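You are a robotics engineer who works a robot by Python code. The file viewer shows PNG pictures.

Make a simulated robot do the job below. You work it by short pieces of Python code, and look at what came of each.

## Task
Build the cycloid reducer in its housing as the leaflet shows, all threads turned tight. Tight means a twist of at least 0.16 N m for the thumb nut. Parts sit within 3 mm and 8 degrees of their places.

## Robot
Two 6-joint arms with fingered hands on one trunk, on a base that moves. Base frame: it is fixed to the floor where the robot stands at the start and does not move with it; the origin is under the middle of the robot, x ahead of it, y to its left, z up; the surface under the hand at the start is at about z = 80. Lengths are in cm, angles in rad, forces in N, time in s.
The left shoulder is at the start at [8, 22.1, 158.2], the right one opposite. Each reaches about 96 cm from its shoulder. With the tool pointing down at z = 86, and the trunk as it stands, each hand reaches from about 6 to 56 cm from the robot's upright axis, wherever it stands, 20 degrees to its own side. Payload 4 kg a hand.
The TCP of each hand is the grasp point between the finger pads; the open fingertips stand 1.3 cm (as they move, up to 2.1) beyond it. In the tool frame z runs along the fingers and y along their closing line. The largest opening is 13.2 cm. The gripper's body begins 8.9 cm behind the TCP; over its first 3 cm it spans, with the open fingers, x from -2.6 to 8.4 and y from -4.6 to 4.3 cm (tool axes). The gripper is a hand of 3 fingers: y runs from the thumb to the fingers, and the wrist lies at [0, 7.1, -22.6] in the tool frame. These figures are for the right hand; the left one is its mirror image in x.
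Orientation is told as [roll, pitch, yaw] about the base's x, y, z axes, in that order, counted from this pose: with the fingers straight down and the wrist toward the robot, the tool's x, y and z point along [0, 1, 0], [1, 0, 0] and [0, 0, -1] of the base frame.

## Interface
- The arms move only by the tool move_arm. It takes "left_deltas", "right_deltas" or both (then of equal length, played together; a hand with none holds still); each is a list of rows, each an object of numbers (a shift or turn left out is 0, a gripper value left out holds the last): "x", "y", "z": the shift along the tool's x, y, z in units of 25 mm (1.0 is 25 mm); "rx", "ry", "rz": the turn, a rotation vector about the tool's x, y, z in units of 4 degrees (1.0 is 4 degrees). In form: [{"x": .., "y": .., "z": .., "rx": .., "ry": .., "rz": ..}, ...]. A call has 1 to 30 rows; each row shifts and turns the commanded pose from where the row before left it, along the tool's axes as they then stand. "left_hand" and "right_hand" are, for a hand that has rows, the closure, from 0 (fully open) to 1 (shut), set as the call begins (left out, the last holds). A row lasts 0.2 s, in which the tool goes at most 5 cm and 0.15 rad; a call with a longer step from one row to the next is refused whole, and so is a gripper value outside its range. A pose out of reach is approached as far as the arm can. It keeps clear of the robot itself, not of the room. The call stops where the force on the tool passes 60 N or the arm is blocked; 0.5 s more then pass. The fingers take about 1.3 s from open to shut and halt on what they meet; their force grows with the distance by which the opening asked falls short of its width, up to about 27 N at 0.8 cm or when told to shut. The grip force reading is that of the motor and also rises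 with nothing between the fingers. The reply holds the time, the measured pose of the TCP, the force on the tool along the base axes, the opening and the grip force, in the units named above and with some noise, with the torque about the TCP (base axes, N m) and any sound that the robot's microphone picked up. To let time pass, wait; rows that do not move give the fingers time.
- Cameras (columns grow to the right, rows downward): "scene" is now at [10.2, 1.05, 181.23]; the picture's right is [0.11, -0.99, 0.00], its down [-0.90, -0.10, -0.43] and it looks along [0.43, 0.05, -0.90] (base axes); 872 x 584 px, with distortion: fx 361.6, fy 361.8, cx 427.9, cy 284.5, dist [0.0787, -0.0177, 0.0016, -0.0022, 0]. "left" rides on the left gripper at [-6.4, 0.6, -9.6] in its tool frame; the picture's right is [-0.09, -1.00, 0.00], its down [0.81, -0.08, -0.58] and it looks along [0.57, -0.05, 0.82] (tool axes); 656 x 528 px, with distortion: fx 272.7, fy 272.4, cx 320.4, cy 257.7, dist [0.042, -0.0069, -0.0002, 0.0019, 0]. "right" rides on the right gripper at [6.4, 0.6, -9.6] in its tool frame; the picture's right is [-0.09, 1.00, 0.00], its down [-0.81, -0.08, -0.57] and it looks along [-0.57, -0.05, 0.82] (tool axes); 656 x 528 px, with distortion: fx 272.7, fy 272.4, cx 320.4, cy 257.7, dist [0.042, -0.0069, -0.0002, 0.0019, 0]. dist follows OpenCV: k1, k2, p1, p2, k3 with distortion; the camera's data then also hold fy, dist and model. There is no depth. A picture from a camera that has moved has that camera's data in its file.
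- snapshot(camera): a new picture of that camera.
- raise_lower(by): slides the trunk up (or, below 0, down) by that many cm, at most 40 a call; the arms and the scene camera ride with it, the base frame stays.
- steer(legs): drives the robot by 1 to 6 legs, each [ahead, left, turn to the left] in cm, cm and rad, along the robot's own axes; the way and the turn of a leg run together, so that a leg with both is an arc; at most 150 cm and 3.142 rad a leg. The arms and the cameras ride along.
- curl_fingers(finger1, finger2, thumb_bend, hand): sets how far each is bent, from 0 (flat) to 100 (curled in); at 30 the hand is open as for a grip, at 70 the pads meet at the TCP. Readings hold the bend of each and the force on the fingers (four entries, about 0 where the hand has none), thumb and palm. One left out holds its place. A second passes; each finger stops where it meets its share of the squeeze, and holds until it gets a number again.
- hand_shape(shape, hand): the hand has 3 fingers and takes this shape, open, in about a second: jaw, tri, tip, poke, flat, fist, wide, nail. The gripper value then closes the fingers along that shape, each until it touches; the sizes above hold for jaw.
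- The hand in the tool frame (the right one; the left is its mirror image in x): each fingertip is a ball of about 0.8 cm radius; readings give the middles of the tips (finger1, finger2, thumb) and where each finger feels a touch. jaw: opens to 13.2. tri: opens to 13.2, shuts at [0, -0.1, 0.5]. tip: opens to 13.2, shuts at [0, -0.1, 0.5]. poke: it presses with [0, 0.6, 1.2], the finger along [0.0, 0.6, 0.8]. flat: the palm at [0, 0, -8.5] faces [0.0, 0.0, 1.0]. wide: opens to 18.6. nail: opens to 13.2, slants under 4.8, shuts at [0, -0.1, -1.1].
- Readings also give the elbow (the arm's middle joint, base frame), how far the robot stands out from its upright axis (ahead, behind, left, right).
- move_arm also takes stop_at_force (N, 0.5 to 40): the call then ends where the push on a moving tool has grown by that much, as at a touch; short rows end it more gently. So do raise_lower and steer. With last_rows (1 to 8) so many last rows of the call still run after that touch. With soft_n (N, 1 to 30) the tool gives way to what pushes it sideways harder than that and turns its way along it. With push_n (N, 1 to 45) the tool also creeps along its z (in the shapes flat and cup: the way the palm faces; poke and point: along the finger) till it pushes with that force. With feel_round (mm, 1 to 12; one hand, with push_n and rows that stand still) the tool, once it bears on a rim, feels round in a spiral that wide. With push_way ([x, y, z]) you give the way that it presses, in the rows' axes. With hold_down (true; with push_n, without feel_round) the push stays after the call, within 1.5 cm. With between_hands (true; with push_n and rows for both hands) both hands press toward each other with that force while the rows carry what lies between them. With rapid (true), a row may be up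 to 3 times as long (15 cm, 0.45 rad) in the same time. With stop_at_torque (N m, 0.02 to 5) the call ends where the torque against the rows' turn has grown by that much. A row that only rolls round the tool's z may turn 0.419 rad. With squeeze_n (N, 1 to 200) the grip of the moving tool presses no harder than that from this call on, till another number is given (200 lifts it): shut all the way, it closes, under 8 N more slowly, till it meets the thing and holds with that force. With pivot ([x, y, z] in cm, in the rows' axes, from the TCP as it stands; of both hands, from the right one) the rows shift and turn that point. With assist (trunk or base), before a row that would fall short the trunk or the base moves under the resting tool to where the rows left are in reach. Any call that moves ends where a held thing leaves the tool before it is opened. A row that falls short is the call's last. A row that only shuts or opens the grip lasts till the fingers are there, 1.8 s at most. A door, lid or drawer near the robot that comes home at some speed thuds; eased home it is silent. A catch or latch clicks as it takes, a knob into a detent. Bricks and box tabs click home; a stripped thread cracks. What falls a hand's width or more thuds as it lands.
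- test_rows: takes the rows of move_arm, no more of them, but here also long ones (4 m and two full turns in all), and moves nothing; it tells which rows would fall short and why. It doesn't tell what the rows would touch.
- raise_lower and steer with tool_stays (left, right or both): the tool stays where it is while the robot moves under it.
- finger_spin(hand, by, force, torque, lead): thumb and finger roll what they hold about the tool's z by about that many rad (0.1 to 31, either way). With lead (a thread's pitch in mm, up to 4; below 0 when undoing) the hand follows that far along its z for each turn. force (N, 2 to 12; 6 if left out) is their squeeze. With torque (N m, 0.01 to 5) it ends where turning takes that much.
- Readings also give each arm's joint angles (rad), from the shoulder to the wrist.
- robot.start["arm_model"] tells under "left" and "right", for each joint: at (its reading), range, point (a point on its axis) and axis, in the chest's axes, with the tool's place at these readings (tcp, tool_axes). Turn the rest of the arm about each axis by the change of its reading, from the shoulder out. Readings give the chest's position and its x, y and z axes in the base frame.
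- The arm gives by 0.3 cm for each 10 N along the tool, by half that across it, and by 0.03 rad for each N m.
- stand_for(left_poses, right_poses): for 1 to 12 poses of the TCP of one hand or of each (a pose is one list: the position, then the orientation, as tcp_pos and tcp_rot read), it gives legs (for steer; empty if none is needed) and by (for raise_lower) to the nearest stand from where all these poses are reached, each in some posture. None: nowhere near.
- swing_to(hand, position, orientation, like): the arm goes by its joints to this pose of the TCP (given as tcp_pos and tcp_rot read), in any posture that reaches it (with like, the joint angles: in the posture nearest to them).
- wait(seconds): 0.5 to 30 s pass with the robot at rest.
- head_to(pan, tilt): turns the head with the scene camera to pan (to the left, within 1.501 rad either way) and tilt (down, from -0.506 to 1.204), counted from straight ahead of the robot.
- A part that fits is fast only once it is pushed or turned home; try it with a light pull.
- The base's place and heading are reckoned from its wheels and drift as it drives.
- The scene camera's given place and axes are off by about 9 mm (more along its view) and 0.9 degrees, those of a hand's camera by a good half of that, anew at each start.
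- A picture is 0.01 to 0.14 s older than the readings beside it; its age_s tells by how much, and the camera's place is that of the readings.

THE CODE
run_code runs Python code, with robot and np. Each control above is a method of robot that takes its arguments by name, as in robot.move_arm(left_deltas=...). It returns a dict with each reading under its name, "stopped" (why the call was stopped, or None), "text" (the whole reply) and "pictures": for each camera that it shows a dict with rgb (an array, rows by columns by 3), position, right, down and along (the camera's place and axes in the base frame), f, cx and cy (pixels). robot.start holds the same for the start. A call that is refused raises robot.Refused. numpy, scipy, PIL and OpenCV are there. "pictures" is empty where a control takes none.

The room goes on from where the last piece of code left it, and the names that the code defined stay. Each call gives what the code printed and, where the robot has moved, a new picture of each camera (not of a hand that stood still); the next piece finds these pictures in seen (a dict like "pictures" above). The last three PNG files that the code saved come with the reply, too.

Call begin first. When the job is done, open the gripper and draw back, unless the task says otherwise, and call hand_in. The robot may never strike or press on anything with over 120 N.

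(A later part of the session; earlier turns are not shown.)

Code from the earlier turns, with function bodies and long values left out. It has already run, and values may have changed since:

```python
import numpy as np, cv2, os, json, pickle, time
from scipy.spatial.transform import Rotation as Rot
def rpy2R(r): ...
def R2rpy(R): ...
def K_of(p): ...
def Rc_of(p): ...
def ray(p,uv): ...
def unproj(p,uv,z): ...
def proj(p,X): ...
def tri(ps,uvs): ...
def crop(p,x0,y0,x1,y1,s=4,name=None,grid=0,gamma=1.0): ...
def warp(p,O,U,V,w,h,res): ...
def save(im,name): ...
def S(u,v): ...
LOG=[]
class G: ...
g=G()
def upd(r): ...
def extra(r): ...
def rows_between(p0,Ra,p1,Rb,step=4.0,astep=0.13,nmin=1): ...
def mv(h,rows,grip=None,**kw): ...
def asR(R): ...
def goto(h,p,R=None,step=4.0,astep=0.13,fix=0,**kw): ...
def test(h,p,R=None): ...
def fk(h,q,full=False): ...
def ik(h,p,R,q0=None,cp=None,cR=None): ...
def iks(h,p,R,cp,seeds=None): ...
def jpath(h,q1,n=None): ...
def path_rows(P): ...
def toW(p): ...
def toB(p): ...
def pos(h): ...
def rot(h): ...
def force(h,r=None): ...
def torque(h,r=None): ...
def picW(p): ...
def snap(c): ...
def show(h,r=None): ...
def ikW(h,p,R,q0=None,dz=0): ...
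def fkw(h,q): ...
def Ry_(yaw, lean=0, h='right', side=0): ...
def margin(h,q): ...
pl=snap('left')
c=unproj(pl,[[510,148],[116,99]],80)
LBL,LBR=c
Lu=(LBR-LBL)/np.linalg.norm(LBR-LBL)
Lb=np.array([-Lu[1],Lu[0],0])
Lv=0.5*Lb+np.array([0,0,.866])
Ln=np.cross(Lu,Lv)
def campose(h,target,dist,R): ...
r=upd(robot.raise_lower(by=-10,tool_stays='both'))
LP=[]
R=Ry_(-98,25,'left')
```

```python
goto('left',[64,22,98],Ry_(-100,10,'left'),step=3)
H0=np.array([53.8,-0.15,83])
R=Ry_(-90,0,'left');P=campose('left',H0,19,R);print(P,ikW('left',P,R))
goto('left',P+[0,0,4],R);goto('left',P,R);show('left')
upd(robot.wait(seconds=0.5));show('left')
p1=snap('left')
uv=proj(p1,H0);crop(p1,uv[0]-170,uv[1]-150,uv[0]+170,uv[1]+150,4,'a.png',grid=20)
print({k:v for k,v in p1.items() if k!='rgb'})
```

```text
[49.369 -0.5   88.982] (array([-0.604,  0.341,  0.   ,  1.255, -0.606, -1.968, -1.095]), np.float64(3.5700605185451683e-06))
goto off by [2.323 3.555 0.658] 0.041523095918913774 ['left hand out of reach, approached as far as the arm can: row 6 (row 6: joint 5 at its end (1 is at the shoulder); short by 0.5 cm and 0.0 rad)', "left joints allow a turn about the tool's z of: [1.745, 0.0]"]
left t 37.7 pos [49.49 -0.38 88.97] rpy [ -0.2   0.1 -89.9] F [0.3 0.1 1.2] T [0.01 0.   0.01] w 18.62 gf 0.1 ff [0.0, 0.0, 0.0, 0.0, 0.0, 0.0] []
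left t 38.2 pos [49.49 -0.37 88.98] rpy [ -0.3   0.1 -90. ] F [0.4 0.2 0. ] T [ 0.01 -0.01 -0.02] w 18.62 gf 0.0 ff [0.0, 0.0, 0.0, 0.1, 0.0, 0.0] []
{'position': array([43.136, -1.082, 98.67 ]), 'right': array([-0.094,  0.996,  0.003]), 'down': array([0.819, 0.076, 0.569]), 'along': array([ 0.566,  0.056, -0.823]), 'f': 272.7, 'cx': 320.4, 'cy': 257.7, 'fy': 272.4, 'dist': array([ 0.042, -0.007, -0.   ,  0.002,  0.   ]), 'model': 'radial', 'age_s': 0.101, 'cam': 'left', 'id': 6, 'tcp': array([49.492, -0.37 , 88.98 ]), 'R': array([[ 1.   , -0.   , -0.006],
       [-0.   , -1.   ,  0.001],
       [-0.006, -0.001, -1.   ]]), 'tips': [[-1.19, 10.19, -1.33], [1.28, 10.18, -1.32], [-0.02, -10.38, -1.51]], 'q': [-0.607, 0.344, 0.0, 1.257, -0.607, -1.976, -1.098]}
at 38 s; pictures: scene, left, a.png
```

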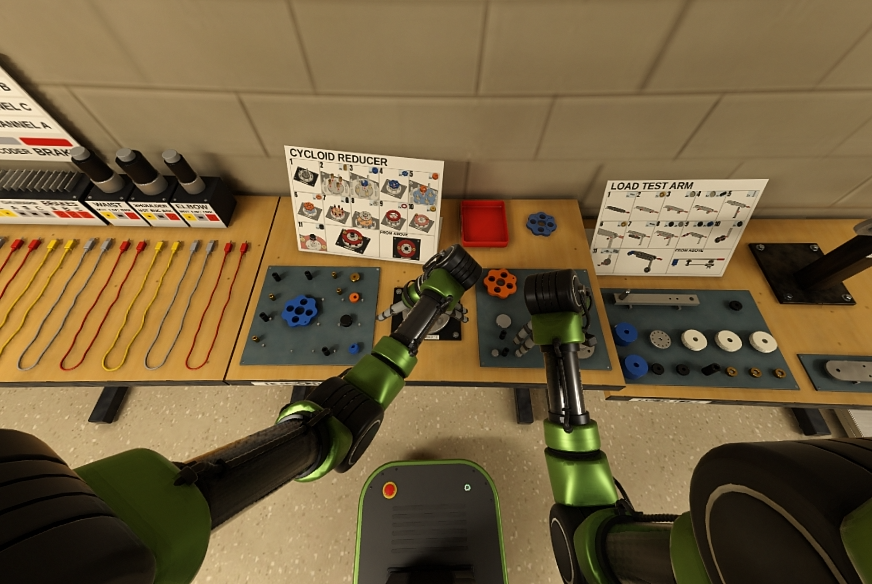

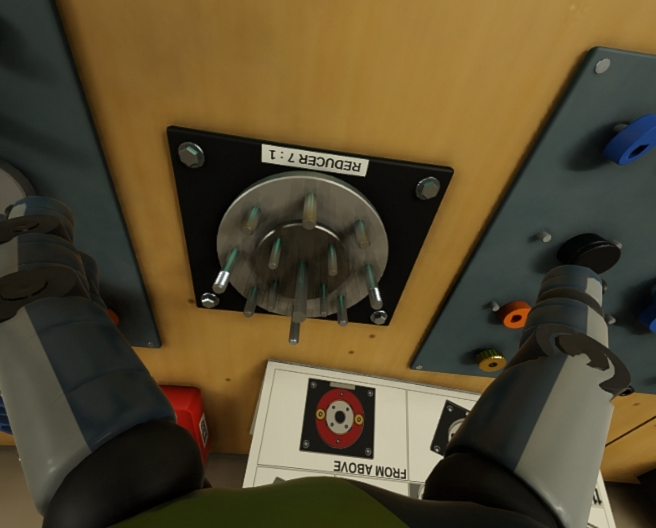

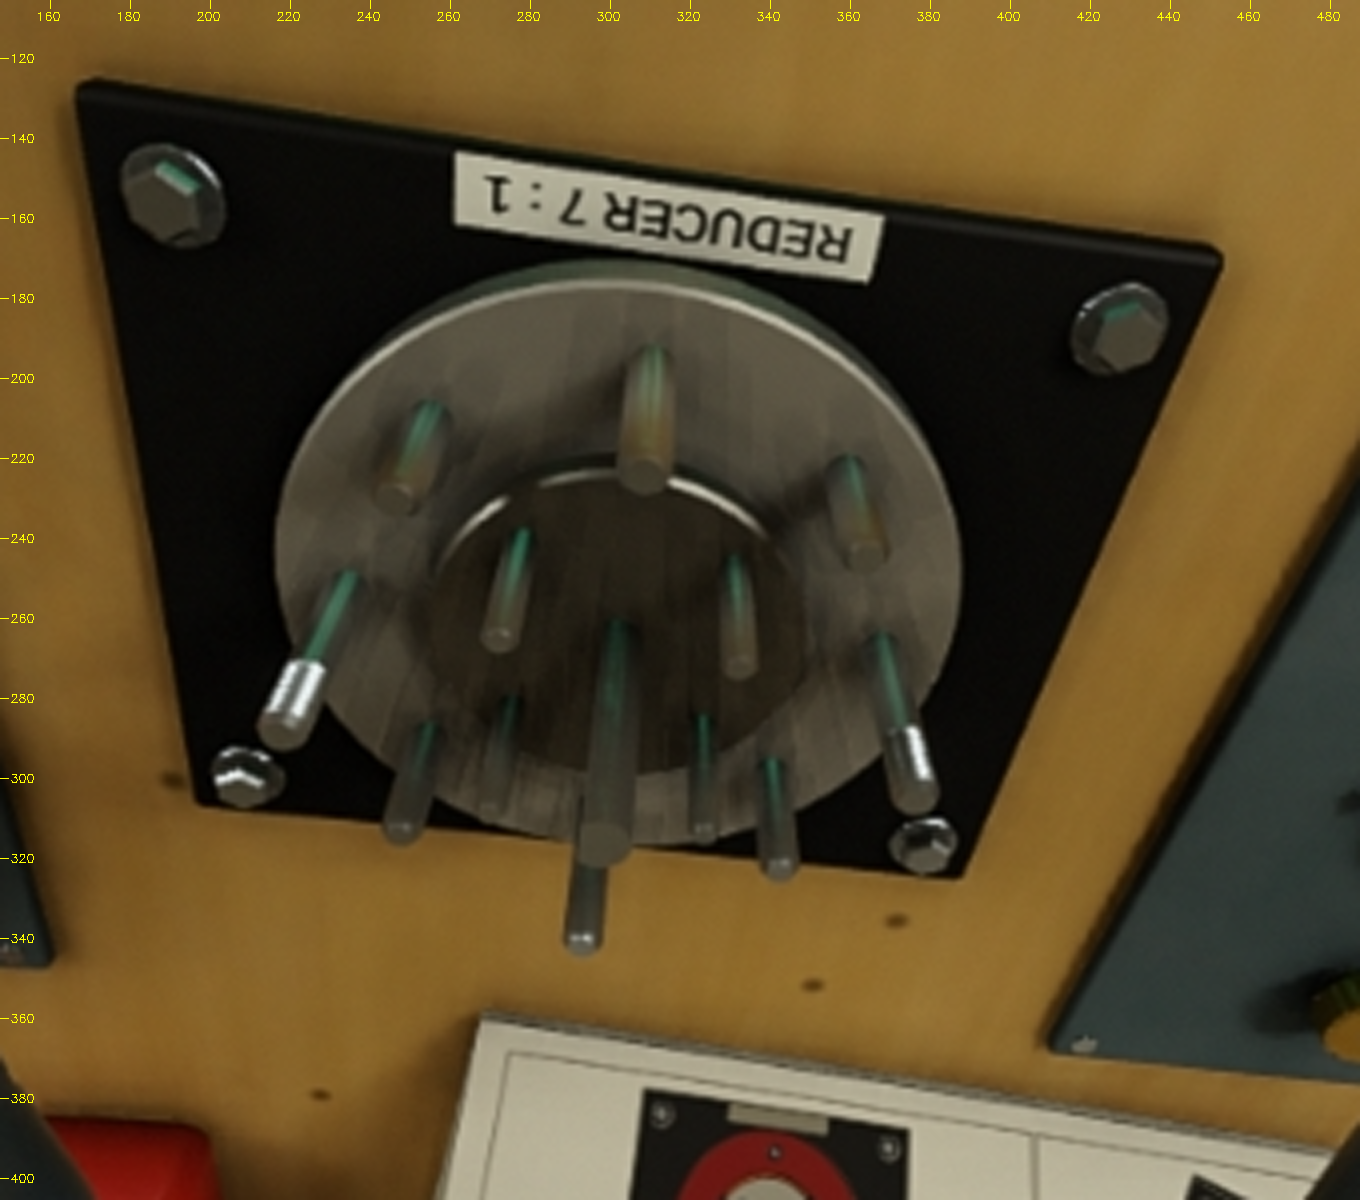

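```python
for dz in (0,5,10):
  print('dz',dz)
  for lean in(0,-15,-30):
    s=''
    for yaw in range(-60,-241,-15):
        R=Ry_(yaw,lean,'left');P=campose('left',H0,19,R)
        q,e=ikW('left',P,R,[-0.5,0.2,0,1.3,-0.6,-1.5,-1.1-(-yaw-90)/60],dz)
        s+=' %d:%s'%(yaw,'%.2f'%margin('left',q) if e<1e-3 else '--')
    print(lean,s)
print('straight down over housing')
for dz in (0,5,10):
  for z in(83,87,92):
    s=''
    for yaw in range(-30,-241,-15):
        R=Ry_(yaw,0,'left');P=[53.8,0,z]
        q,e=ikW('left',P,R,[-0.5,0.2,0,1.3,-0.6,-1.5,-1.1-(-yaw-90)/60],dz)
        s+=' %d:%s'%(yaw,'%.2f'%margin('left',q) if e<1e-3 else '--')
    print(dz,z,s)
for P in([42,42,81],[62,42,81],[62,20,81],[42,20,81]):
  for dz in(0,5):
    s=''
    for yaw in range(-30,-241,-15):
        R=Ry_(yaw,0,'left')
        q,e=ikW('left',P,R,[-0.5,0.2,0,1.3,-0.6,-1.5,-1.1-(-yaw-90)/60],dz)
        s+=' %d:%s'%(yaw,'%.2f'%margin('left',q) if e<1e-3 else '--')
    print(P,dz,s)
```

```text
dz 0
0  -60:-- -75:-- -90:0.04 -105:0.17 -120:0.33 -135:0.51 -150:0.68 -165:0.67 -180:0.35 -195:-- -210:-- -225:-- -240:--
-15  -60:-- -75:-- -90:-- -105:0.10 -120:0.22 -135:0.35 -150:0.51 -165:0.66 -180:0.42 -195:0.14 -210:-- -225:-- -240:--
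-30  -60:-- -75:-- -90:-- -105:-- -120:0.21 -135:0.33 -150:0.42 -165:0.55 -180:0.48 -195:0.25 -210:-- -225:-- -240:--
dz 5
0  -60:0.04 -75:0.09 -90:0.17 -105:0.30 -120:0.45 -135:0.62 -150:0.80 -165:0.75 -180:0.40 -195:0.00 -210:-- -225:-- -240:--
-15  -60:0.15 -75:0.15 -90:0.18 -105:0.25 -120:0.35 -135:0.48 -150:0.62 -165:0.78 -180:0.52 -195:0.21 -210:-- -225:-- -240:--
-30  -60:-- -75:-- -90:-- -105:-- -120:-- -135:-- -150:0.51 -165:0.67 -180:0.61 -195:0.37 -210:0.09 -225:-- -240:--
dz 10
0  -60:0.20 -75:0.29 -90:0.34 -105:0.44 -120:0.58 -135:0.75 -150:0.93 -165:0.85 -180:0.48 -195:0.03 -210:-- -225:-- -240:--
-15  -60:-- -75:-- -90:-- -105:-- -120:0.50 -135:0.63 -150:0.76 -165:0.90 -180:0.64 -195:0.32 -210:-- -225:-- -240:--
-30  -60:-- -75:-- -90:-- -105:-- -120:-- -135:-- -150:-- -165:0.26 -180:0.70 -195:0.54 -210:0.24 -225:-- -240:--
straight down over housing
0 83  -30:0.18 -45:0.17 -60:0.18 -75:0.22 -90:0.30 -105:0.40 -120:0.53 -135:0.68 -150:0.83 -165:0.85 -180:0.53 -195:0.14 -210:-- -225:-- -240:--
0 87  -30:-- -45:-- -60:0.01 -75:0.08 -90:0.17 -105:0.29 -120:0.43 -135:0.58 -150:0.73 -165:0.78 -180:0.47 -195:0.11 -210:-- -225:-- -240:--
0 92  -30:-- -45:-- -60:-- -75:-- -90:0.04 -105:0.17 -120:0.31 -135:0.47 -150:0.62 -165:0.70 -180:0.41 -195:0.09 -210:-- -225:-- -240:--
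5 83  -30:-- -45:-- -60:-- -75:-- -90:0.18 -105:0.54 -120:0.69 -135:0.82 -150:0.93 -165:0.97 -180:0.62 -195:0.19 -210:-- -225:-- -240:--
5 87  -30:-- -45:-- -60:0.25 -75:0.27 -90:0.33 -105:0.43 -120:0.56 -135:0.71 -150:0.86 -165:0.87 -180:0.54 -195:0.15 -210:-- -225:-- -240:--
5 92  -30:-- -45:-- -60:0.01 -75:0.08 -90:0.17 -105:0.29 -120:0.43 -135:0.58 -150:0.73 -165:0.78 -180:0.47 -195:0.11 -210:-- -225:-- -240:--
10 83  -30:-- -45:-- -60:-- -75:-- -90:-- -105:-- -120:-- -135:0.34 -150:0.57 -165:0.69 -180:0.77 -195:0.28 -210:-- -225:-- -240:--
10 87  -30:-- -45:-- -60:-- -75:-- -90:-- -105:0.42 -120:0.63 -135:0.77 -150:0.88 -165:0.95 -180:0.65 -195:0.20 -210:-- -225:-- -240:--
10 92  -30:-- -45:-- -60:0.25 -75:0.27 -90:0.33 -105:0.43 -120:0.56 -135:0.71 -150:0.86 -165:0.87 -180:0.54 -195:0.15 -210:-- -225:-- -240:--
[42, 42, 81] 0  -30:0.16 -45:0.29 -60:0.43 -75:0.59 -90:0.76 -105:0.93 -120:0.65 -135:0.26 -150:-- -165:-- -180:-- -195:-- -210:-- -225:-- -240:--
[42, 42, 81] 5  -30:0.31 -45:0.42 -60:0.56 -75:0.71 -90:0.88 -105:1.06 -120:0.75 -135:0.33 -150:-- -165:-- -180:-- -195:-- -210:-- -225:-- -240:--
[62, 42, 81] 0  -30:-- -45:-- -60:-- -75:-- -90:0.40 -105:0.62 -120:0.75 -135:0.60 -150:0.16 -165:-- -180:-- -195:-- -210:-- -225:-- -240:--
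[62, 42, 81] 5  -30:-- -45:-- -60:-- -75:-- -90:-- -105:-- -120:-- -135:0.37 -150:0.29 -165:-- -180:-- -195:-- -210:-- -225:-- -240:--
[62, 20, 81] 0  -30:-- -45:-- -60:-- -75:-- -90:0.56 -105:0.73 -120:0.85 -135:0.95 -150:0.73 -165:0.35 -180:-- -195:-- -210:-- -225:-- -240:--
[62, 20, 81] 5  -30:-- -45:-- -60:-- -75:-- -90:-- -105:-- -120:0.45 -135:0.62 -150:0.73 -165:0.47 -180:-- -195:-- -210:-- -225:-- -240:--
[42, 20, 81] 0  -30:-- -45:-- -60:0.09 -75:0.22 -90:0.36 -105:0.52 -120:0.70 -135:0.88 -150:0.76 -165:0.39 -180:-- -195:-- -210:-- -225:-- -240:--
[42, 20, 81] 5  -30:0.08 -45:0.14 -60:0.23 -75:0.35 -90:0.48 -105:0.64 -120:0.81 -135:0.99 -150:0.86 -165:0.46 -180:-- -195:-- -210:-- -225:-- -240:--
at 38 s; pictures: none, as the robot has not moved
```

```python
goto('left',[52,2,92],Ry_(-110,0,'left'))
r=upd(robot.raise_lower(by=3));print(r['chest position'])
for i in range(4):
    r=robot.snapshot(camera='left');p=r['pictures']['left'];print(p['position'],p['along'],p['right'],p['age_s'],r['text'])
for i in range(4):
    upd(robot.wait(seconds=0.5));print(g.st['left_tcp_pos'],g.st['left_tcp_rot'],g.st['left_joint angles'],g.st['robot x, y, heading'],g.st['chest position'])
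```

```text
[7.0, 20.29, 151.01]
[ 51.54  10.34 104.57] [ 0.491 -0.312 -0.813] [0.538 0.843 0.002] 0.098 taken
[ 51.54  10.34 104.57] [ 0.491 -0.312 -0.813] [0.538 0.843 0.002] 0.098 taken
[ 51.54  10.34 104.57] [ 0.491 -0.312 -0.813] [0.538 0.843 0.002] 0.098 taken
[ 51.54  10.34 104.57] [ 0.491 -0.312 -0.813] [0.538 0.843 0.002] 0.098 taken
[57.01, 7.01, 94.99] [0.007, 0.002, -2.232] [-0.562, 0.29, 0.0, 1.436, -0.709, -1.822, -1.501] [6.85, 20.97, -0.31] [6.97, 20.31, 151.02]
[57.01, 7.01, 95.0] [0.007, 0.002, -2.232] [-0.562, 0.29, 0.0, 1.436, -0.709, -1.822, -1.501] [6.85, 20.97, -0.31] [6.96, 20.32, 151.02]
[57.02, 7.01, 95.0] [0.007, 0.002, -2.232] [-0.562, 0.29, 0.0, 1.436, -0.709, -1.822, -1.501] [6.85, 20.97, -0.31] [6.97, 20.31, 151.02]
[57.02, 7.01, 95.0] [0.007, 0.002, -2.232] [-0.562, 0.29, 0.0, 1.436, -0.709, -1.822, -1.501] [6.85, 20.97, -0.31] [6.97, 20.31, 151.02]
at 43 s; pictures: scene, right, left
```

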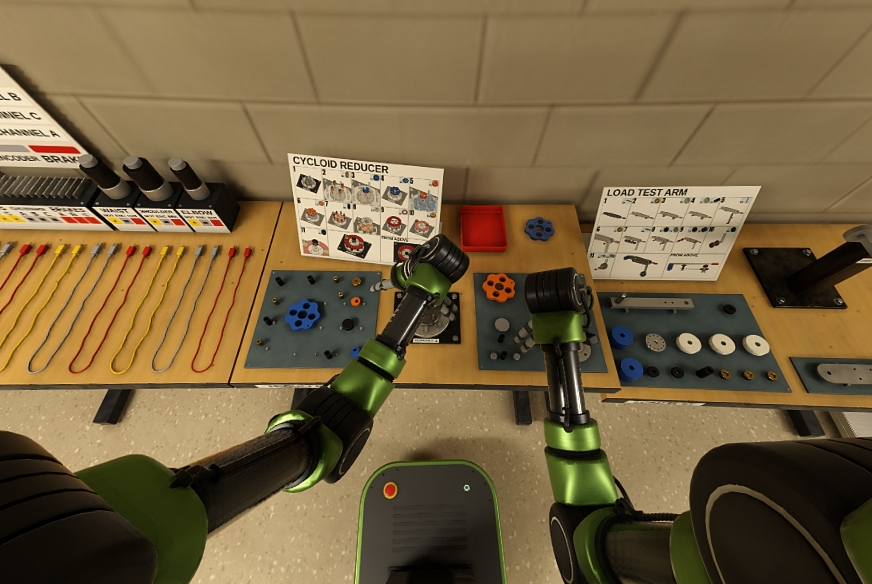

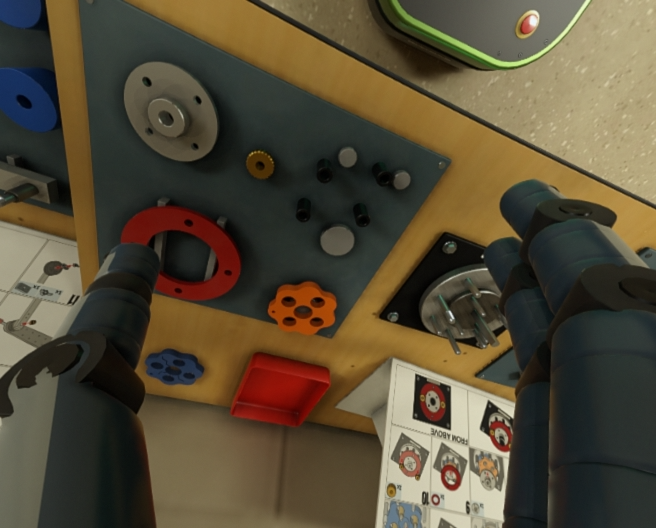

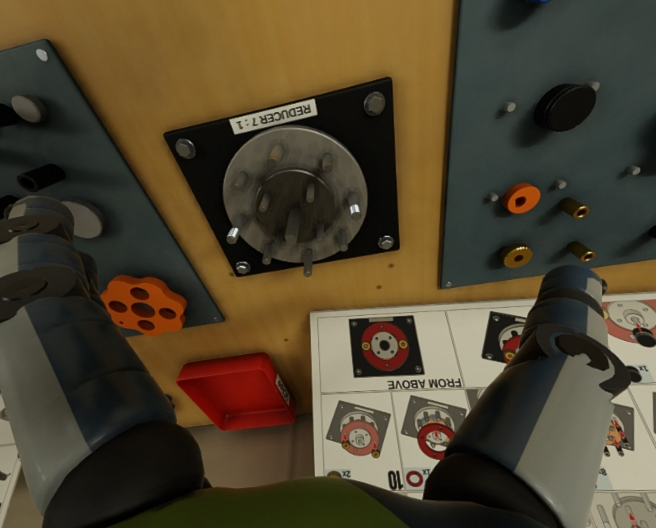

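```python
lib5=r'''
def seed(h,R):
    yaw=np.degrees(R2rpy(R)[2]); 
    y=(-yaw if h=='left' else yaw)%360
    return [-0.4,0.2,0,1.3,-0.6,-1.5,max(-2.9,-1.1-(y-90)/60)]
def reach(h,P,R):
    q,e=ikW(h,P,R,seed(h,R));return margin(h,q) if e<1e-3 else -1
def look(h,target,dist,yaw,lean=0,side=0,minz=87.5):
    R=Ry_(yaw,lean,h,side);P=campose(h,target,dist,R)
    m=reach(h,P,R)
    low=min((P+R@[x,y,0.5])[2] for x in(-2.8,2.8) for y in(-11,11))
    if m<0.05 or low<minz: print('skip',yaw,lean,P,m,low);return None
    goto(h,P,R,step=3,astep=0.12);upd(robot.wait(seconds=0.5))
    return snap(h)
def sheet(ps,X,half=150,s=1.5,name='a.png',cols=3,gamma=1,rot180=False):
    ims=[]
    for p in ps:
        uv=proj(p,X);M=np.array([[s,0,s*(half-uv[0])],[0,s,s*(half-uv[1])]])
        c=cv2.warpAffine(p['rgb'],M,(int(2*half*s),int(2*half*s)),flags=cv2.INTER_CUBIC)
        if gamma!=1: c=(255*(c/255.)**gamma).astype(np.uint8)
        cv2.putText(c,str(p.get('id')),(5,20),0,0.7,(255,255,0),2);ims.append(c)
    while len(ims)%cols: ims.append(ims[0]*0)
    save(np.vstack([np.hstack(ims[i:i+cols]) for i in range(0,len(ims),cols)]),name)
'''
open('lib5.py','w').write(lib5); exec(lib5)
HV=[]
for yaw,lean,d,side in[(-110,0,24,0),(-80,0,19.5,0),(-100,15,20,0),(-125,-15,20,0),(-150,-30,20,0),(-180,-30,20,0),(-180,0,20,0),(-150,0,19.5,0),(-150,20,22,0)]:
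    p=look('left',H0,d,yaw,lean,side)
    if p: HV.append(p)
sheet(HV,H0,150,1.6)
```

```text
skip -80 0 [49.221 -1.338 89.392] 0.023523093879391777 88.89159923988998
skip -100 15 [47.24   0.601 88.275] 0.30064530188137795 87.0678334118571
skip -150 20 [49.038  7.098 88.832] 0.8476336199966843 87.40476582991529
at 55 s; pictures: scene, left, a.png
```

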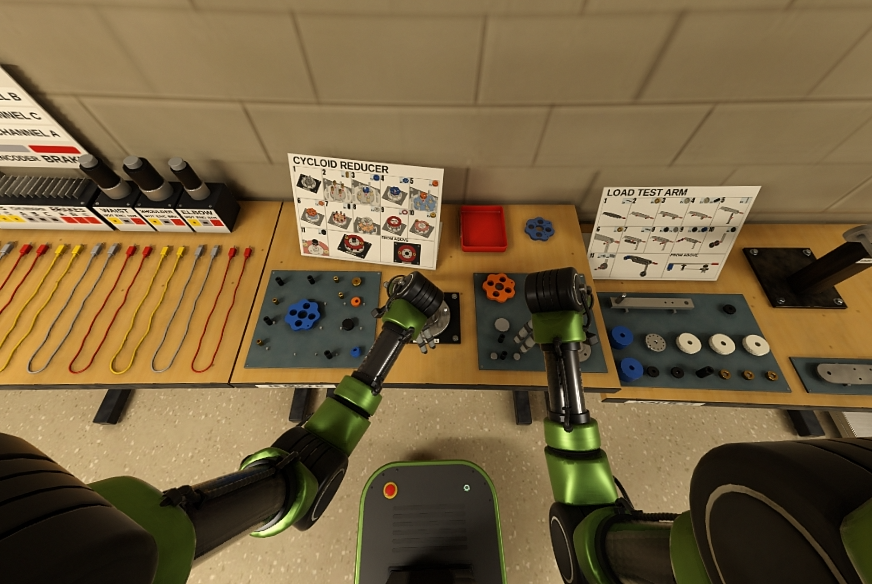

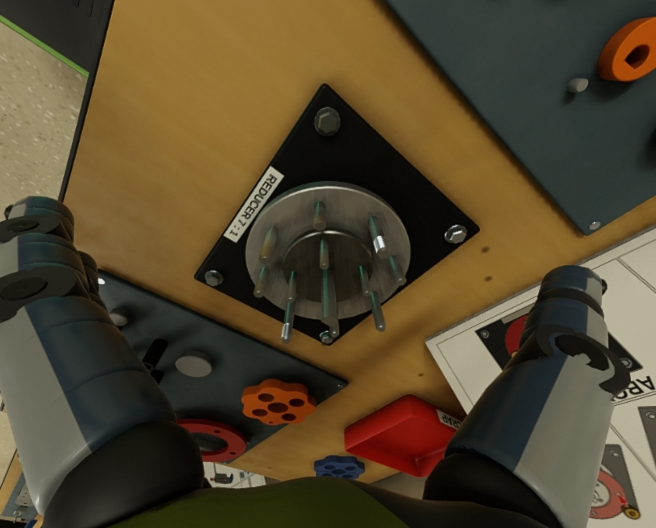

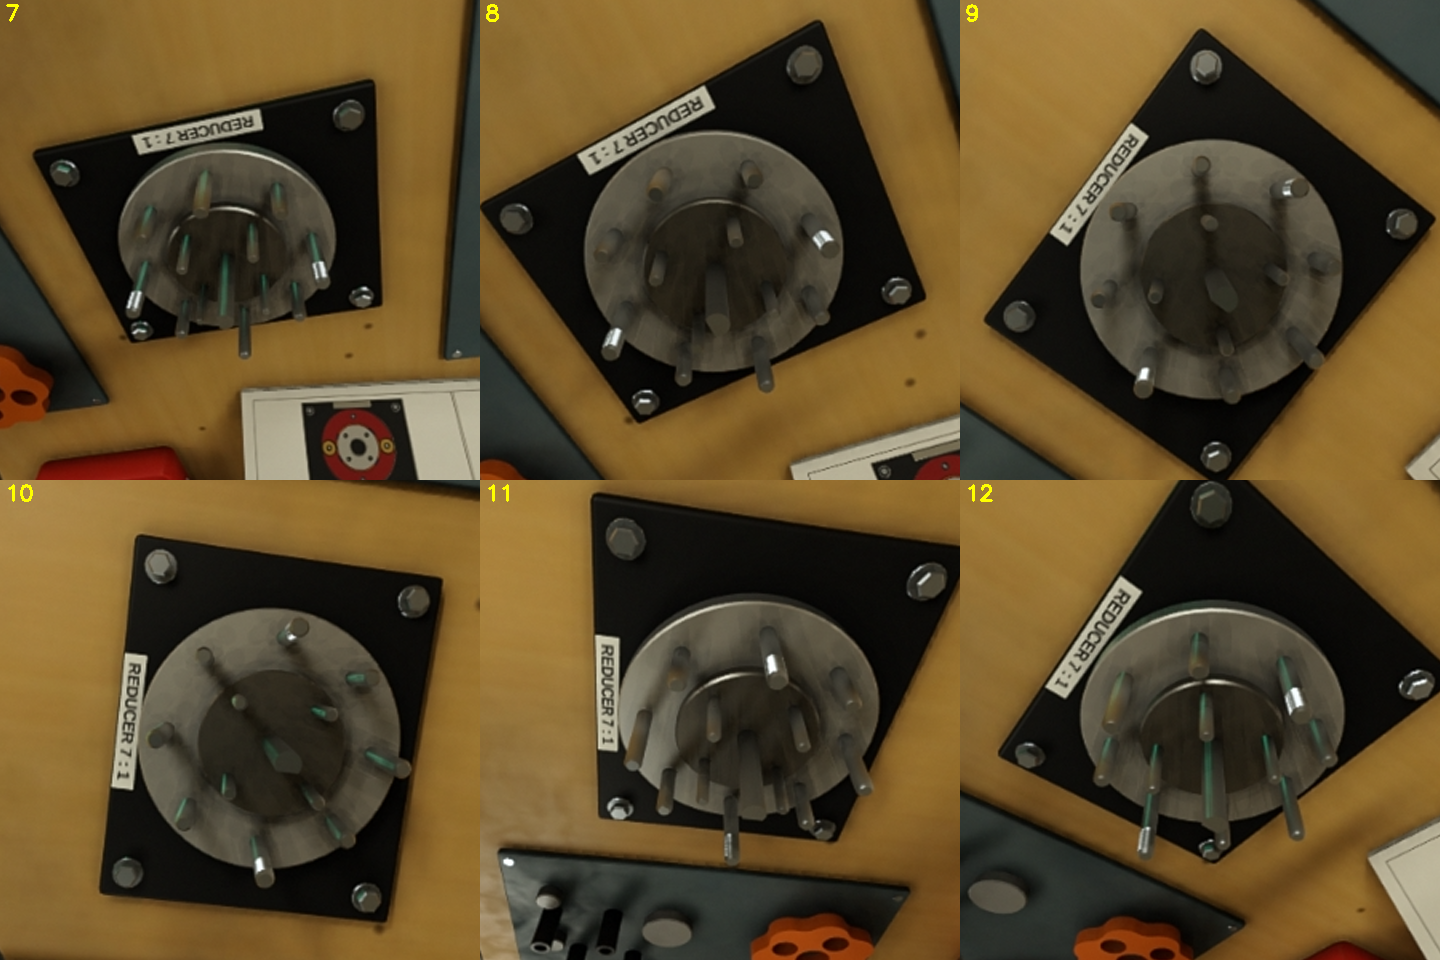

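```python
lib6=r'''
from scipy.optimize import least_squares
from scipy.ndimage import map_coordinates, gaussian_filter
CAL={'left':np.zeros(6),'right':np.zeros(6),'scene':np.zeros(6)}
def adj(p,c):
    # c: shift (cm) and turn (rad) in camera axes
    q=dict(p);Rc=Rc_of(p);q['position']=np.array(p['position'])+Rc@c[:3]
    R=Rc@Rot.from_rotvec(c[3:]).as_matrix();q['right'],q['down'],q['along']=R.T
    return q
def cal(p): return adj(p,CAL[p['cam']])
def gray(p):
    if 'gray' not in p: p['gray']=p['rgb'].astype(float).mean(2)
    return p['gray']
def edge_pts(im,a,n,rng=4,sign=0,thr=8):
    # a: Nx2 points, n: Nx2 normals; gives the offsets of the strongest edge
    s=np.arange(-rng,rng+.01,.25)
    P=a[:,None,:]+s[None,:,None]*n[:,None,:]
    v=map_coordinates(im,[P[...,1],P[...,0]],order=1,mode='nearest')
    d=np.gradient(gaussian_filter(v,(0,2.0)),axis=1)*4
    d=np.abs(d) if sign==0 else d*sign
    k=d[:,1:-1].argmax(1)+1;i=np.arange(len(a))
    y0,y1,y2=d[i,k-1],d[i,k],d[i,k+1];den=y0-2*y1+y2
    off=s[k]+.25*np.where(den<-1e-9,.5*(y0-y2)/np.minimum(den,-1e-9),0).clip(-1,1)
    ok=(y1>thr)&(k>1)&(k<len(s)-2)&(a[:,0]>3)&(a[:,1]>3)&(a[:,0]<im.shape[1]-4)&(a[:,1]<im.shape[0]-4)
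    return a+off[:,None]*n,ok,y1
def und(p,uv):
    return cv2.undistortPointsIter(np.array(uv,float).reshape(-1,1,2),K_of(p),np.array(p['dist'],float),None,None,(3,50,1e-9)).reshape(-1,2)
def redist(p,n):
    q=dict(p,position=np.zeros(3),right=[1,0,0],down=[0,1,0],along=[0,0,1]);return proj(q,np.c_[n,np.ones(len(n))])
def quad_refine(p,c,sign,rng=3,im=None):
    im=gray(p) if im is None else im
    for it in range(2):
        L=[];cn=und(p,c);m=c.mean(0)
        for i in range(4):
            t=np.linspace(.15,.85,20)[:,None];a=redist(p,cn[i]*(1-t)+cn[(i+1)%4]*t)
            d=c[(i+1)%4]-c[i];n=np.array([d[1],-d[0]])/np.linalg.norm(d)
            if n@(a.mean(0)-m)<0:n=-n
            e,ok,_=edge_pts(im,a,np.tile(n,(20,1)),rng,sign)
            if ok.sum()<6: return None
            vx,vy,x0,y0=cv2.fitLine((und(p,e[ok])*272).astype(np.float32),cv2.DIST_HUBER,0.3,.001,.001).ravel()
            L.append(np.cross([x0/272,y0/272,1],[vx,vy,0]))
        X=np.array([np.cross(L[i-1],L[i]) for i in range(4)]);c=redist(p,X[:,:2]/X[:,2:]);rng=2
    return c
'''
open('lib6.py','w').write(lib6); exec(lib6)
lab0=unproj(p1,[[261.5,143.5],[368.5,159.5],[364.5,176],[261,161.5]],80.5);print(lab0)
def find_label(p,lab0,pc=None):
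    uv=proj(pc or p,lab0);im=p['rgb'].astype(int)
    m=((im.min(2)>95)&(im[...,0]-im[...,2]<55)).astype(np.uint8)
    m=cv2.morphologyEx(m,cv2.MORPH_CLOSE,np.ones((2,2),np.uint8))
    n,l,stt,cen=cv2.connectedComponentsWithStats(m)
    c=[i for i in range(1,n) if stt[i,4]>200 and np.linalg.norm(cen[i]-uv.mean(0))<25]
    if not c: return None
    i=min(c,key=lambda i:np.linalg.norm(cen[i]-uv.mean(0)))
    return quad_refine(p,uv+cen[i]-uv.mean(0),-1,4,p['rgb'][...,2].astype(float))
for p in [p1]+HV:
    p['lab']=find_label(p,lab0);print(p['id'],p['lab'].ravel() if p['lab'] is not None else None)
    if p['lab'] is not None: print('    ',unproj(p,p['lab'],80.5)[:,:2].ravel())
```

```text
[[47.352 -4.335 80.5  ]
 [47.684  2.504 80.5  ]
 [48.757  2.451 80.5  ]
 [48.452 -4.403 80.5  ]]
6 [261.361 143.526 368.761 159.177 364.897 176.304 261.216 161.424]
     [47.355 -4.344 47.662  2.517 48.775  2.481 48.446 -4.389]
7 [252.401 190.448 332.479 173.757 334.954 186.557 257.11  202.573]
     [47.436 -4.453 47.784  2.439 48.884  2.394 48.558 -4.492]
8 [231.187 201.034 311.001 157.559 318.004 171.802 239.159 213.88 ]
     [47.358 -4.319 47.685  2.561 48.795  2.515 48.462 -4.375]
9 [227.003 250.307 278.119 181.583 289.083 190.152 237.924 258.408]
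     [47.495 -4.267 47.827  2.614 48.909  2.562 48.569 -4.329]
10 [238.067 297.047 246.745 212.939 260.341 214.761 250.88  298.41 ]
     [47.606 -4.273 47.925  2.595 49.     2.543 48.643 -4.319]
11 None
12 [222.809 234.933 269.907 165.25  283.72  175.51  235.686 242.443]
     [47.494 -4.348 47.832  2.474 48.93   2.42  48.603 -4.401]
at 55 s; pictures: none, as the robot has not moved
```

```python
LV=[]
goto('left',[52,16,93],Ry_(-140,0,'left'))
for T,d,yaw,lean in[([48,21,81],20,-150,-30),([57,22,81],20,-150,-30),([57,24,81],19,-100,0),([46,24,81],19,-100,0),([48,36,81],19,-90,0),([57,38,81],19,-90,0),([52,37,81],21,-125,-25)]:
    p=look('left',T,d,yaw,lean,minz=85.5)
    if p: LV.append(p)
print([p['id'] for p in LV])
save(np.vstack([np.hstack([LV[0]['rgb'],LV[1]['rgb']]),np.hstack([LV[2]['rgb'],LV[3]['rgb']])]),'a.png')
save(np.hstack([p['rgb'] for p in LV[4:6]]),'b.png')
```

```text
[13, 14, 15, 16, 17, 18, 19]
at 72 s; pictures: scene, left, a.png, b.png
```

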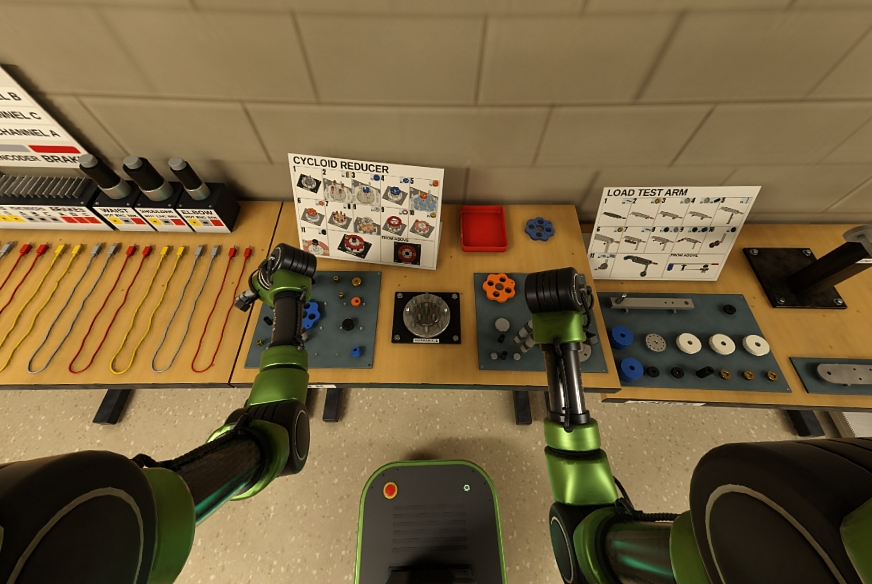

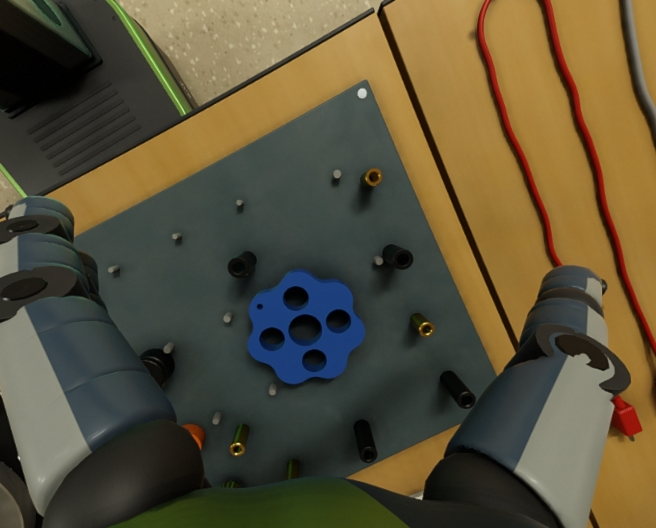

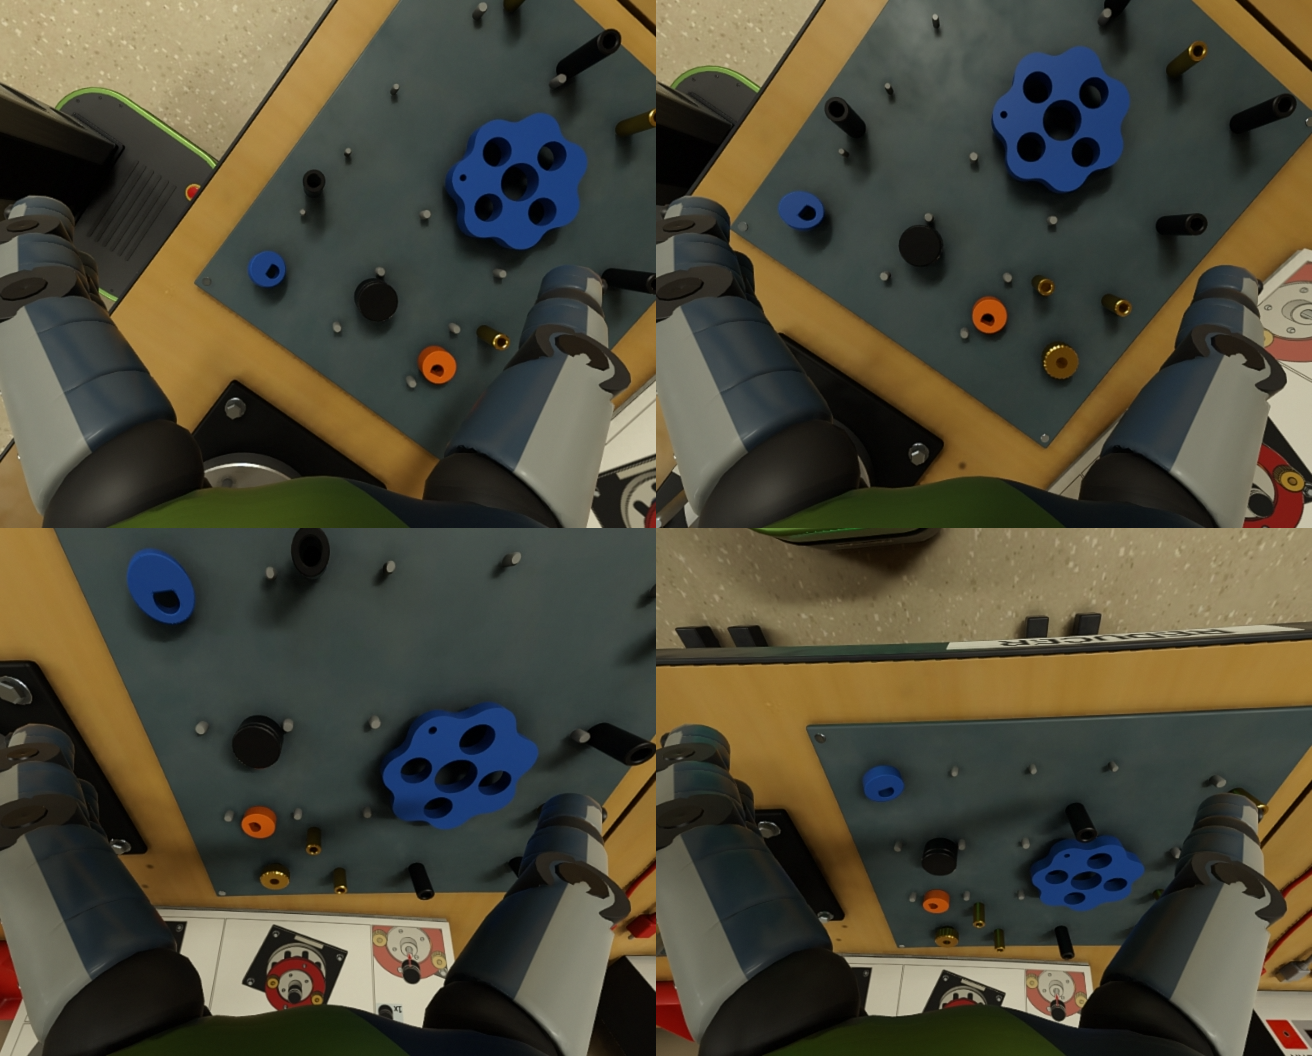

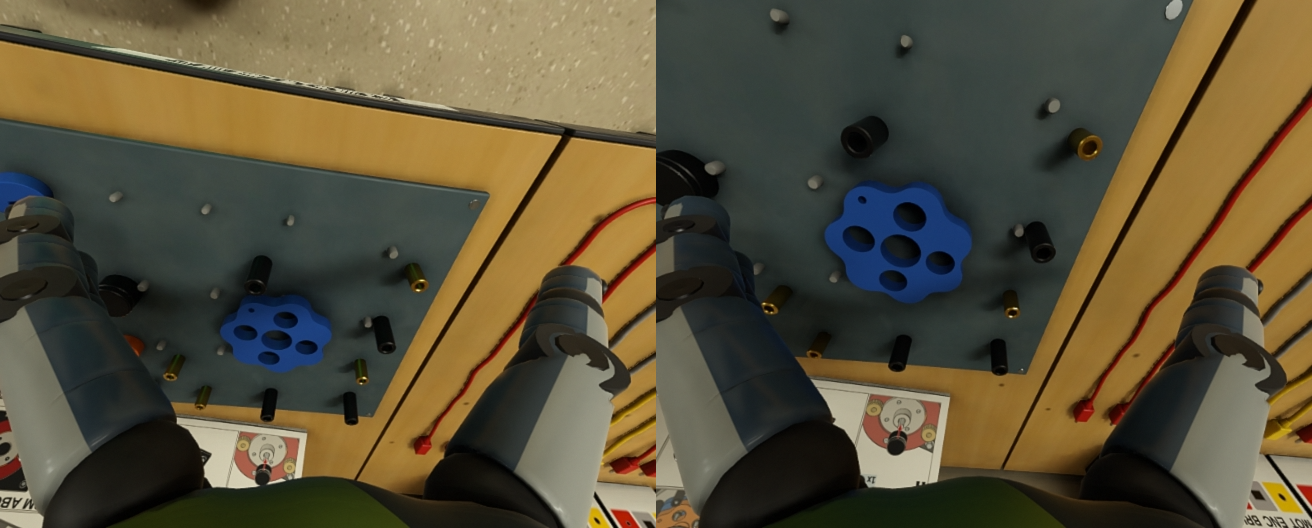

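```python
for r in LOG[-16:]: show('left',r)
for p,uv in zip(LV,[(314,182),(838-656,110),(310,550-528),(1083-656,828-528),(258,283),(858-656,141),(237,268)]):
    print(p['id'],p['tcp'],p['position'],unproj(p,uv,83))
print(tri(LV[:3],[(314,182),(838-656,108),(310,548-528)]))
print(tri(LV[3:],[(1086-656,831-528),(256,286),(858-656,141),(237,268)]))
def top(p,x0,x1,y0,y1,z,res=20): return warp(p,[x1,y1,z],[0,-1,0],[-1,0,0],y1-y0,x1-x0,res)
save(np.vstack([np.hstack([top(p,36,68,12,46,80.4) for p in LV[1:3]]),np.hstack([top(p,36,68,12,46,80.4) for p in (LV[3],LV[6])])]),'a.png')
```

```text
left t 55.0 pos [51.11  3.71 89.37] rpy [   0.2   -0.1 -149.8] F [ 0.5 -0.3 -0.8] T [-0.01 -0.01  0.  ] w 18.62 gf 0.1 ff [0.0, 0.0, 0.0, 0.0, 0.0, 0.0] []
left t 57.0 pos [52.15 16.07 93.11] rpy [   0.     0.5 -140.1] F [ 0.5 -0.5  1. ] T [ 0.01  0.01 -0.02] w 18.62 gf 0.1 ff [0.0, 0.0, 0.0, 0.1, 0.0, 0.0] []
left t 58.5 pos [47.13 21.45 89.45] rpy [ -30.1   -0.2 -150.1] F [-0.2  0.8 -1. ] T [ 0.02  0.03 -0.01] w 18.62 gf 0.0 ff [0.0, 0.0, 0.1, 0.1, 0.0, 0.0] []
left t 59.0 pos [47.11 21.44 89.44] rpy [ -29.9   -0.4 -150. ] F [ 0.4  0.4 -0.2] T [-0.01  0.03  0.01] w 18.62 gf 0.0 ff [0.0, 0.0, 0.0, 0.1, 0.0, 0.0] []
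left t 60.3 pos [56.19 22.63 89.27] rpy [ -30.    -0.1 -150. ] F [ 0.2 -0.4  0.4] T [ 0.02 -0.02  0.  ] w 18.62 gf 0.0 ff [0.0, 0.1, 0.1, 0.0, 0.0, 0.0] []
left t 60.8 pos [56.19 22.62 89.26] rpy [ -30.    0. -150.] F [ 0.5  0.3 -0.1] T [ 0.03 -0.01  0.03] w 18.62 gf 0.0 ff [0.1, 0.0, 0.0, 0.0, 0.0, 0.1] []
left t 63.2 pos [52.56 24.34 87.08] rpy [  -0.1    0.2 -100. ] F [-0.6  0.3 -0.2] T [-0.   -0.02  0.  ] w 18.62 gf 0.0 ff [0.0, 0.0, 0.1, 0.0, 0.0, 0.0] []
left t 63.7 pos [52.54 24.35 87.05] rpy [  -0.1    0.2 -100.2] F [-0.5  0.5  0.3] T [ 0.02 -0.03 -0.01] w 18.62 gf 0.1 ff [0.0, 0.0, 0.0, 0.0, 0.1, 0.1] []
left t 65.1 pos [41.57 24.55 87.04] rpy [  -0.1    0.2 -100.2] F [ 0.7  0.2 -0.4] T [-0.03  0.01  0.01] w 18.62 gf 0.0 ff [0.0, 0.1, 0.1, 0.0, 0.0, 0.1] []
left t 65.6 pos [41.48 24.63 86.96] rpy [  -0.1    0.2 -100.2] F [-0.7 -0.3  0.4] T [ 0.01  0.   -0.01] w 18.62 gf 0.1 ff [0.1, 0.1, 0.1, 0.1, 0.0, 0.0] []
left t 67.0 pos [43.56 35.63 87.  ] rpy [  0.1  -0.5 -89.8] F [-0.3 -0.1  0.4] T [ 0.01 -0.02 -0.02] w 18.62 gf 0.0 ff [0.0, 0.0, 0.0, 0.1, 0.0, 0.1] []
left t 67.5 pos [43.56 35.61 86.99] rpy [  0.1  -0.3 -89.8] F [-0.3  1.3 -0.9] T [ 0.02 -0.   -0.01] w 18.62 gf 0.3 ff [0.0, 0.0, 0.0, 0.0, 0.1, 0.0] []
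left t 68.9 pos [52.6  37.75 87.  ] rpy [  0.    0.1 -89.8] F [ 1.1 -0.6  0. ] T [ 0.   -0.01  0.  ] w 18.62 gf 0.1 ff [0.0, 0.0, 0.1, 0.0, 0.0, 0.0] []
left t 69.4 pos [52.6  37.75 87.  ] rpy [  0.    0.1 -89.8] F [ 0.1 -0.3  0.4] T [-0.02 -0.02 -0.01] w 18.62 gf 0.0 ff [0.0, 0.0, 0.0, 0.0, 0.0, 0.0] []
left t 71.4 pos [50.28 37.66 90.07] rpy [ -24.9    0.5 -125. ] F [-0.6 -0.2  1.1] T [0.02 0.02 0.02] w 18.62 gf 0.0 ff [0.0, 0.0, 0.0, 0.0, 0.0, 0.1] []
left t 71.9 pos [50.3  37.67 90.09] rpy [ -25.     0.3 -125. ] F [0.2 0.2 0. ] T [-0.02  0.    0.01] w 18.62 gf 0.1 ff [0.0, 0.1, 0.0, 0.0, 0.0, 0.0] []
13 [47.114 21.445 89.44 ] [ 46.383  21.725 101.04 ] [44.793 24.604 83.   ]
14 [56.188 22.619 89.26 ] [ 55.292  23.025 100.87 ] [44.867 24.759 83.   ]
15 [52.537 24.347 87.05 ] [46.152 24.875 96.64 ] [44.902 24.587 83.   ]
16 [41.484 24.629 86.96 ] [35.158 25.07  96.64 ] [48.791 31.241 83.   ]
17 [43.564 35.607 86.99 ] [37.231 35.153 96.5  ] [49.114 32.128 83.   ]
18 [52.603 37.746 87.   ] [46.337 37.178 96.58 ] [49.784 32.033 83.   ]
19 [50.296 37.669 90.09 ] [ 48.489  38.066 101.61 ] [49.536 31.816 83.   ]
(array([44.83 , 24.681, 83.045]), [array([ 1.2, -0.8]), array([-1.6,  2.4]), array([ 2.3, -1.1])])
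(array([49.732, 31.787, 82.515]), [array([0.9, 1.4]), array([-1.4, -1.1]), array([-2. , -4.1]), array([3. , 1.1])])
at 72 s; pictures: a.png
```

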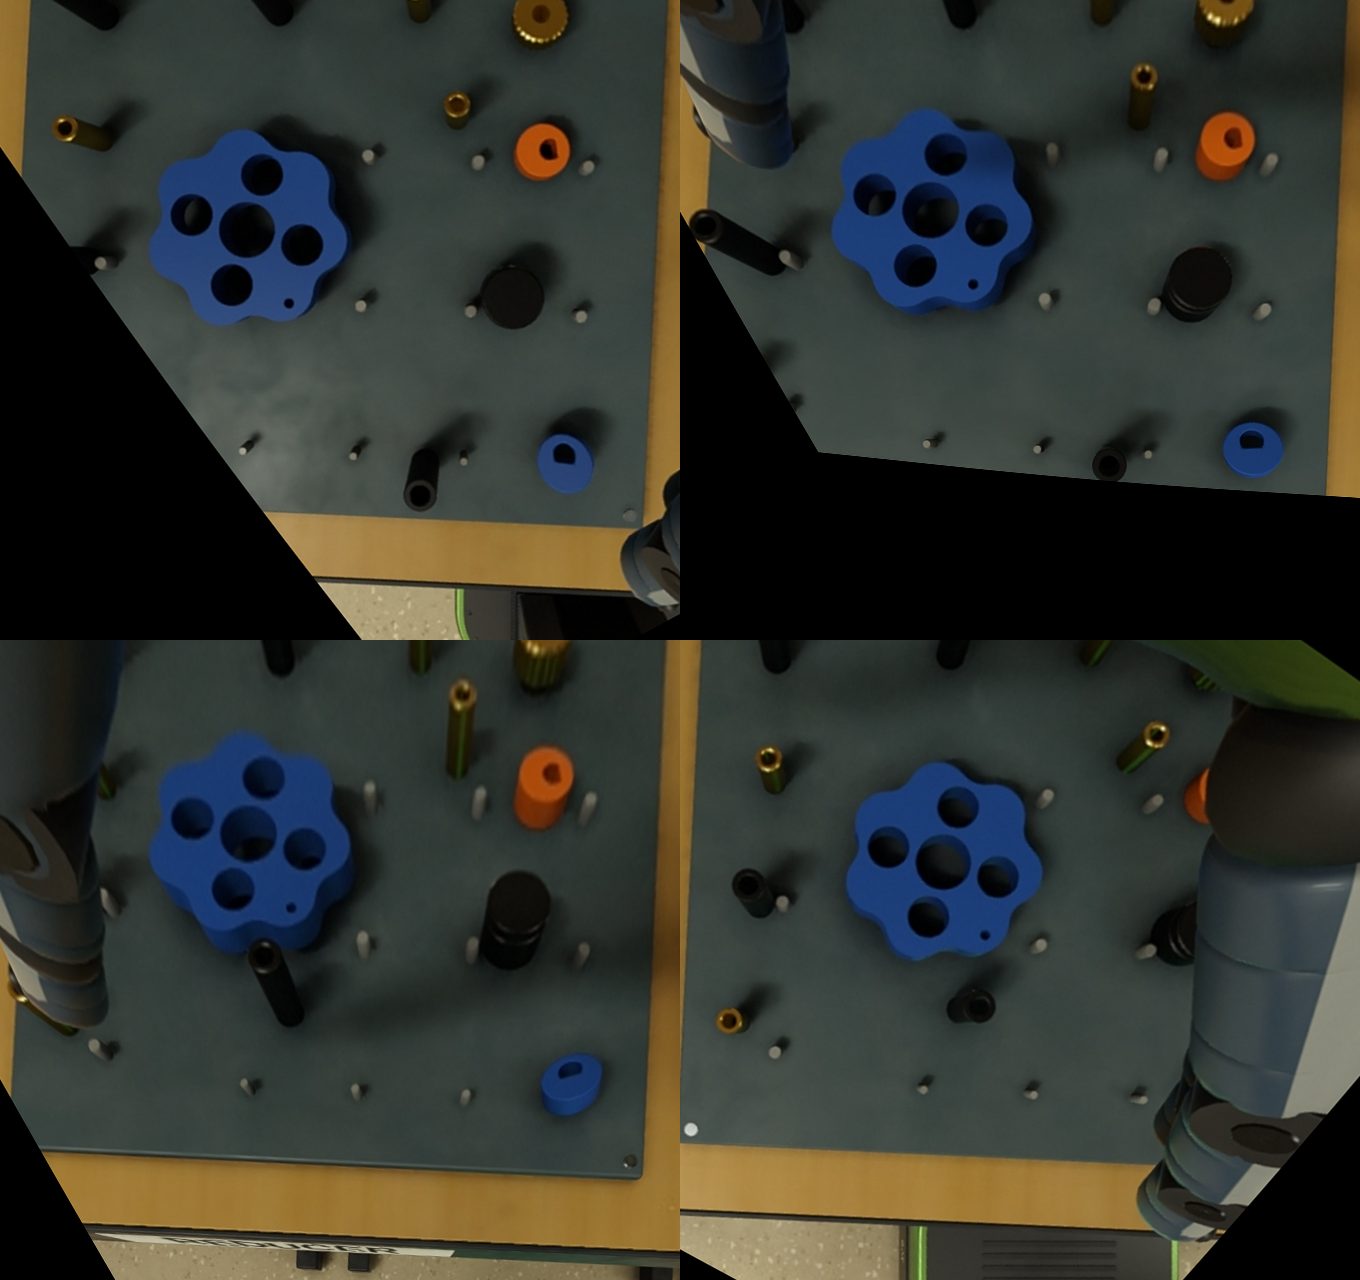

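```python
goto('left',[46,38,96],Ry_(-110,0,'left'))
upd(robot.hand_shape(shape='wide',hand='right'))
HR=[]
goto('right',[50,-10,95],Ry_(115,0))
for yaw,lean,d,side in[(110,0,24,0),(90,0,19.5,0),(100,15,21,0),(125,-15,20,0),(150,-30,20,0),(180,-30,20,0),(180,0,20,0),(150,0,19.5,0),(150,20,23,0),(130,-30,17,0)]:
    p=look('right',H0,d,yaw,lean,side)
    if p: HR.append(p)
sheet(HR,H0,150,1.6)
```

```text
skip 130 -30 [53.119 -0.395 88.405] -1 86.57222954374834
at 94 s; pictures: scene, right, left, a.png
```

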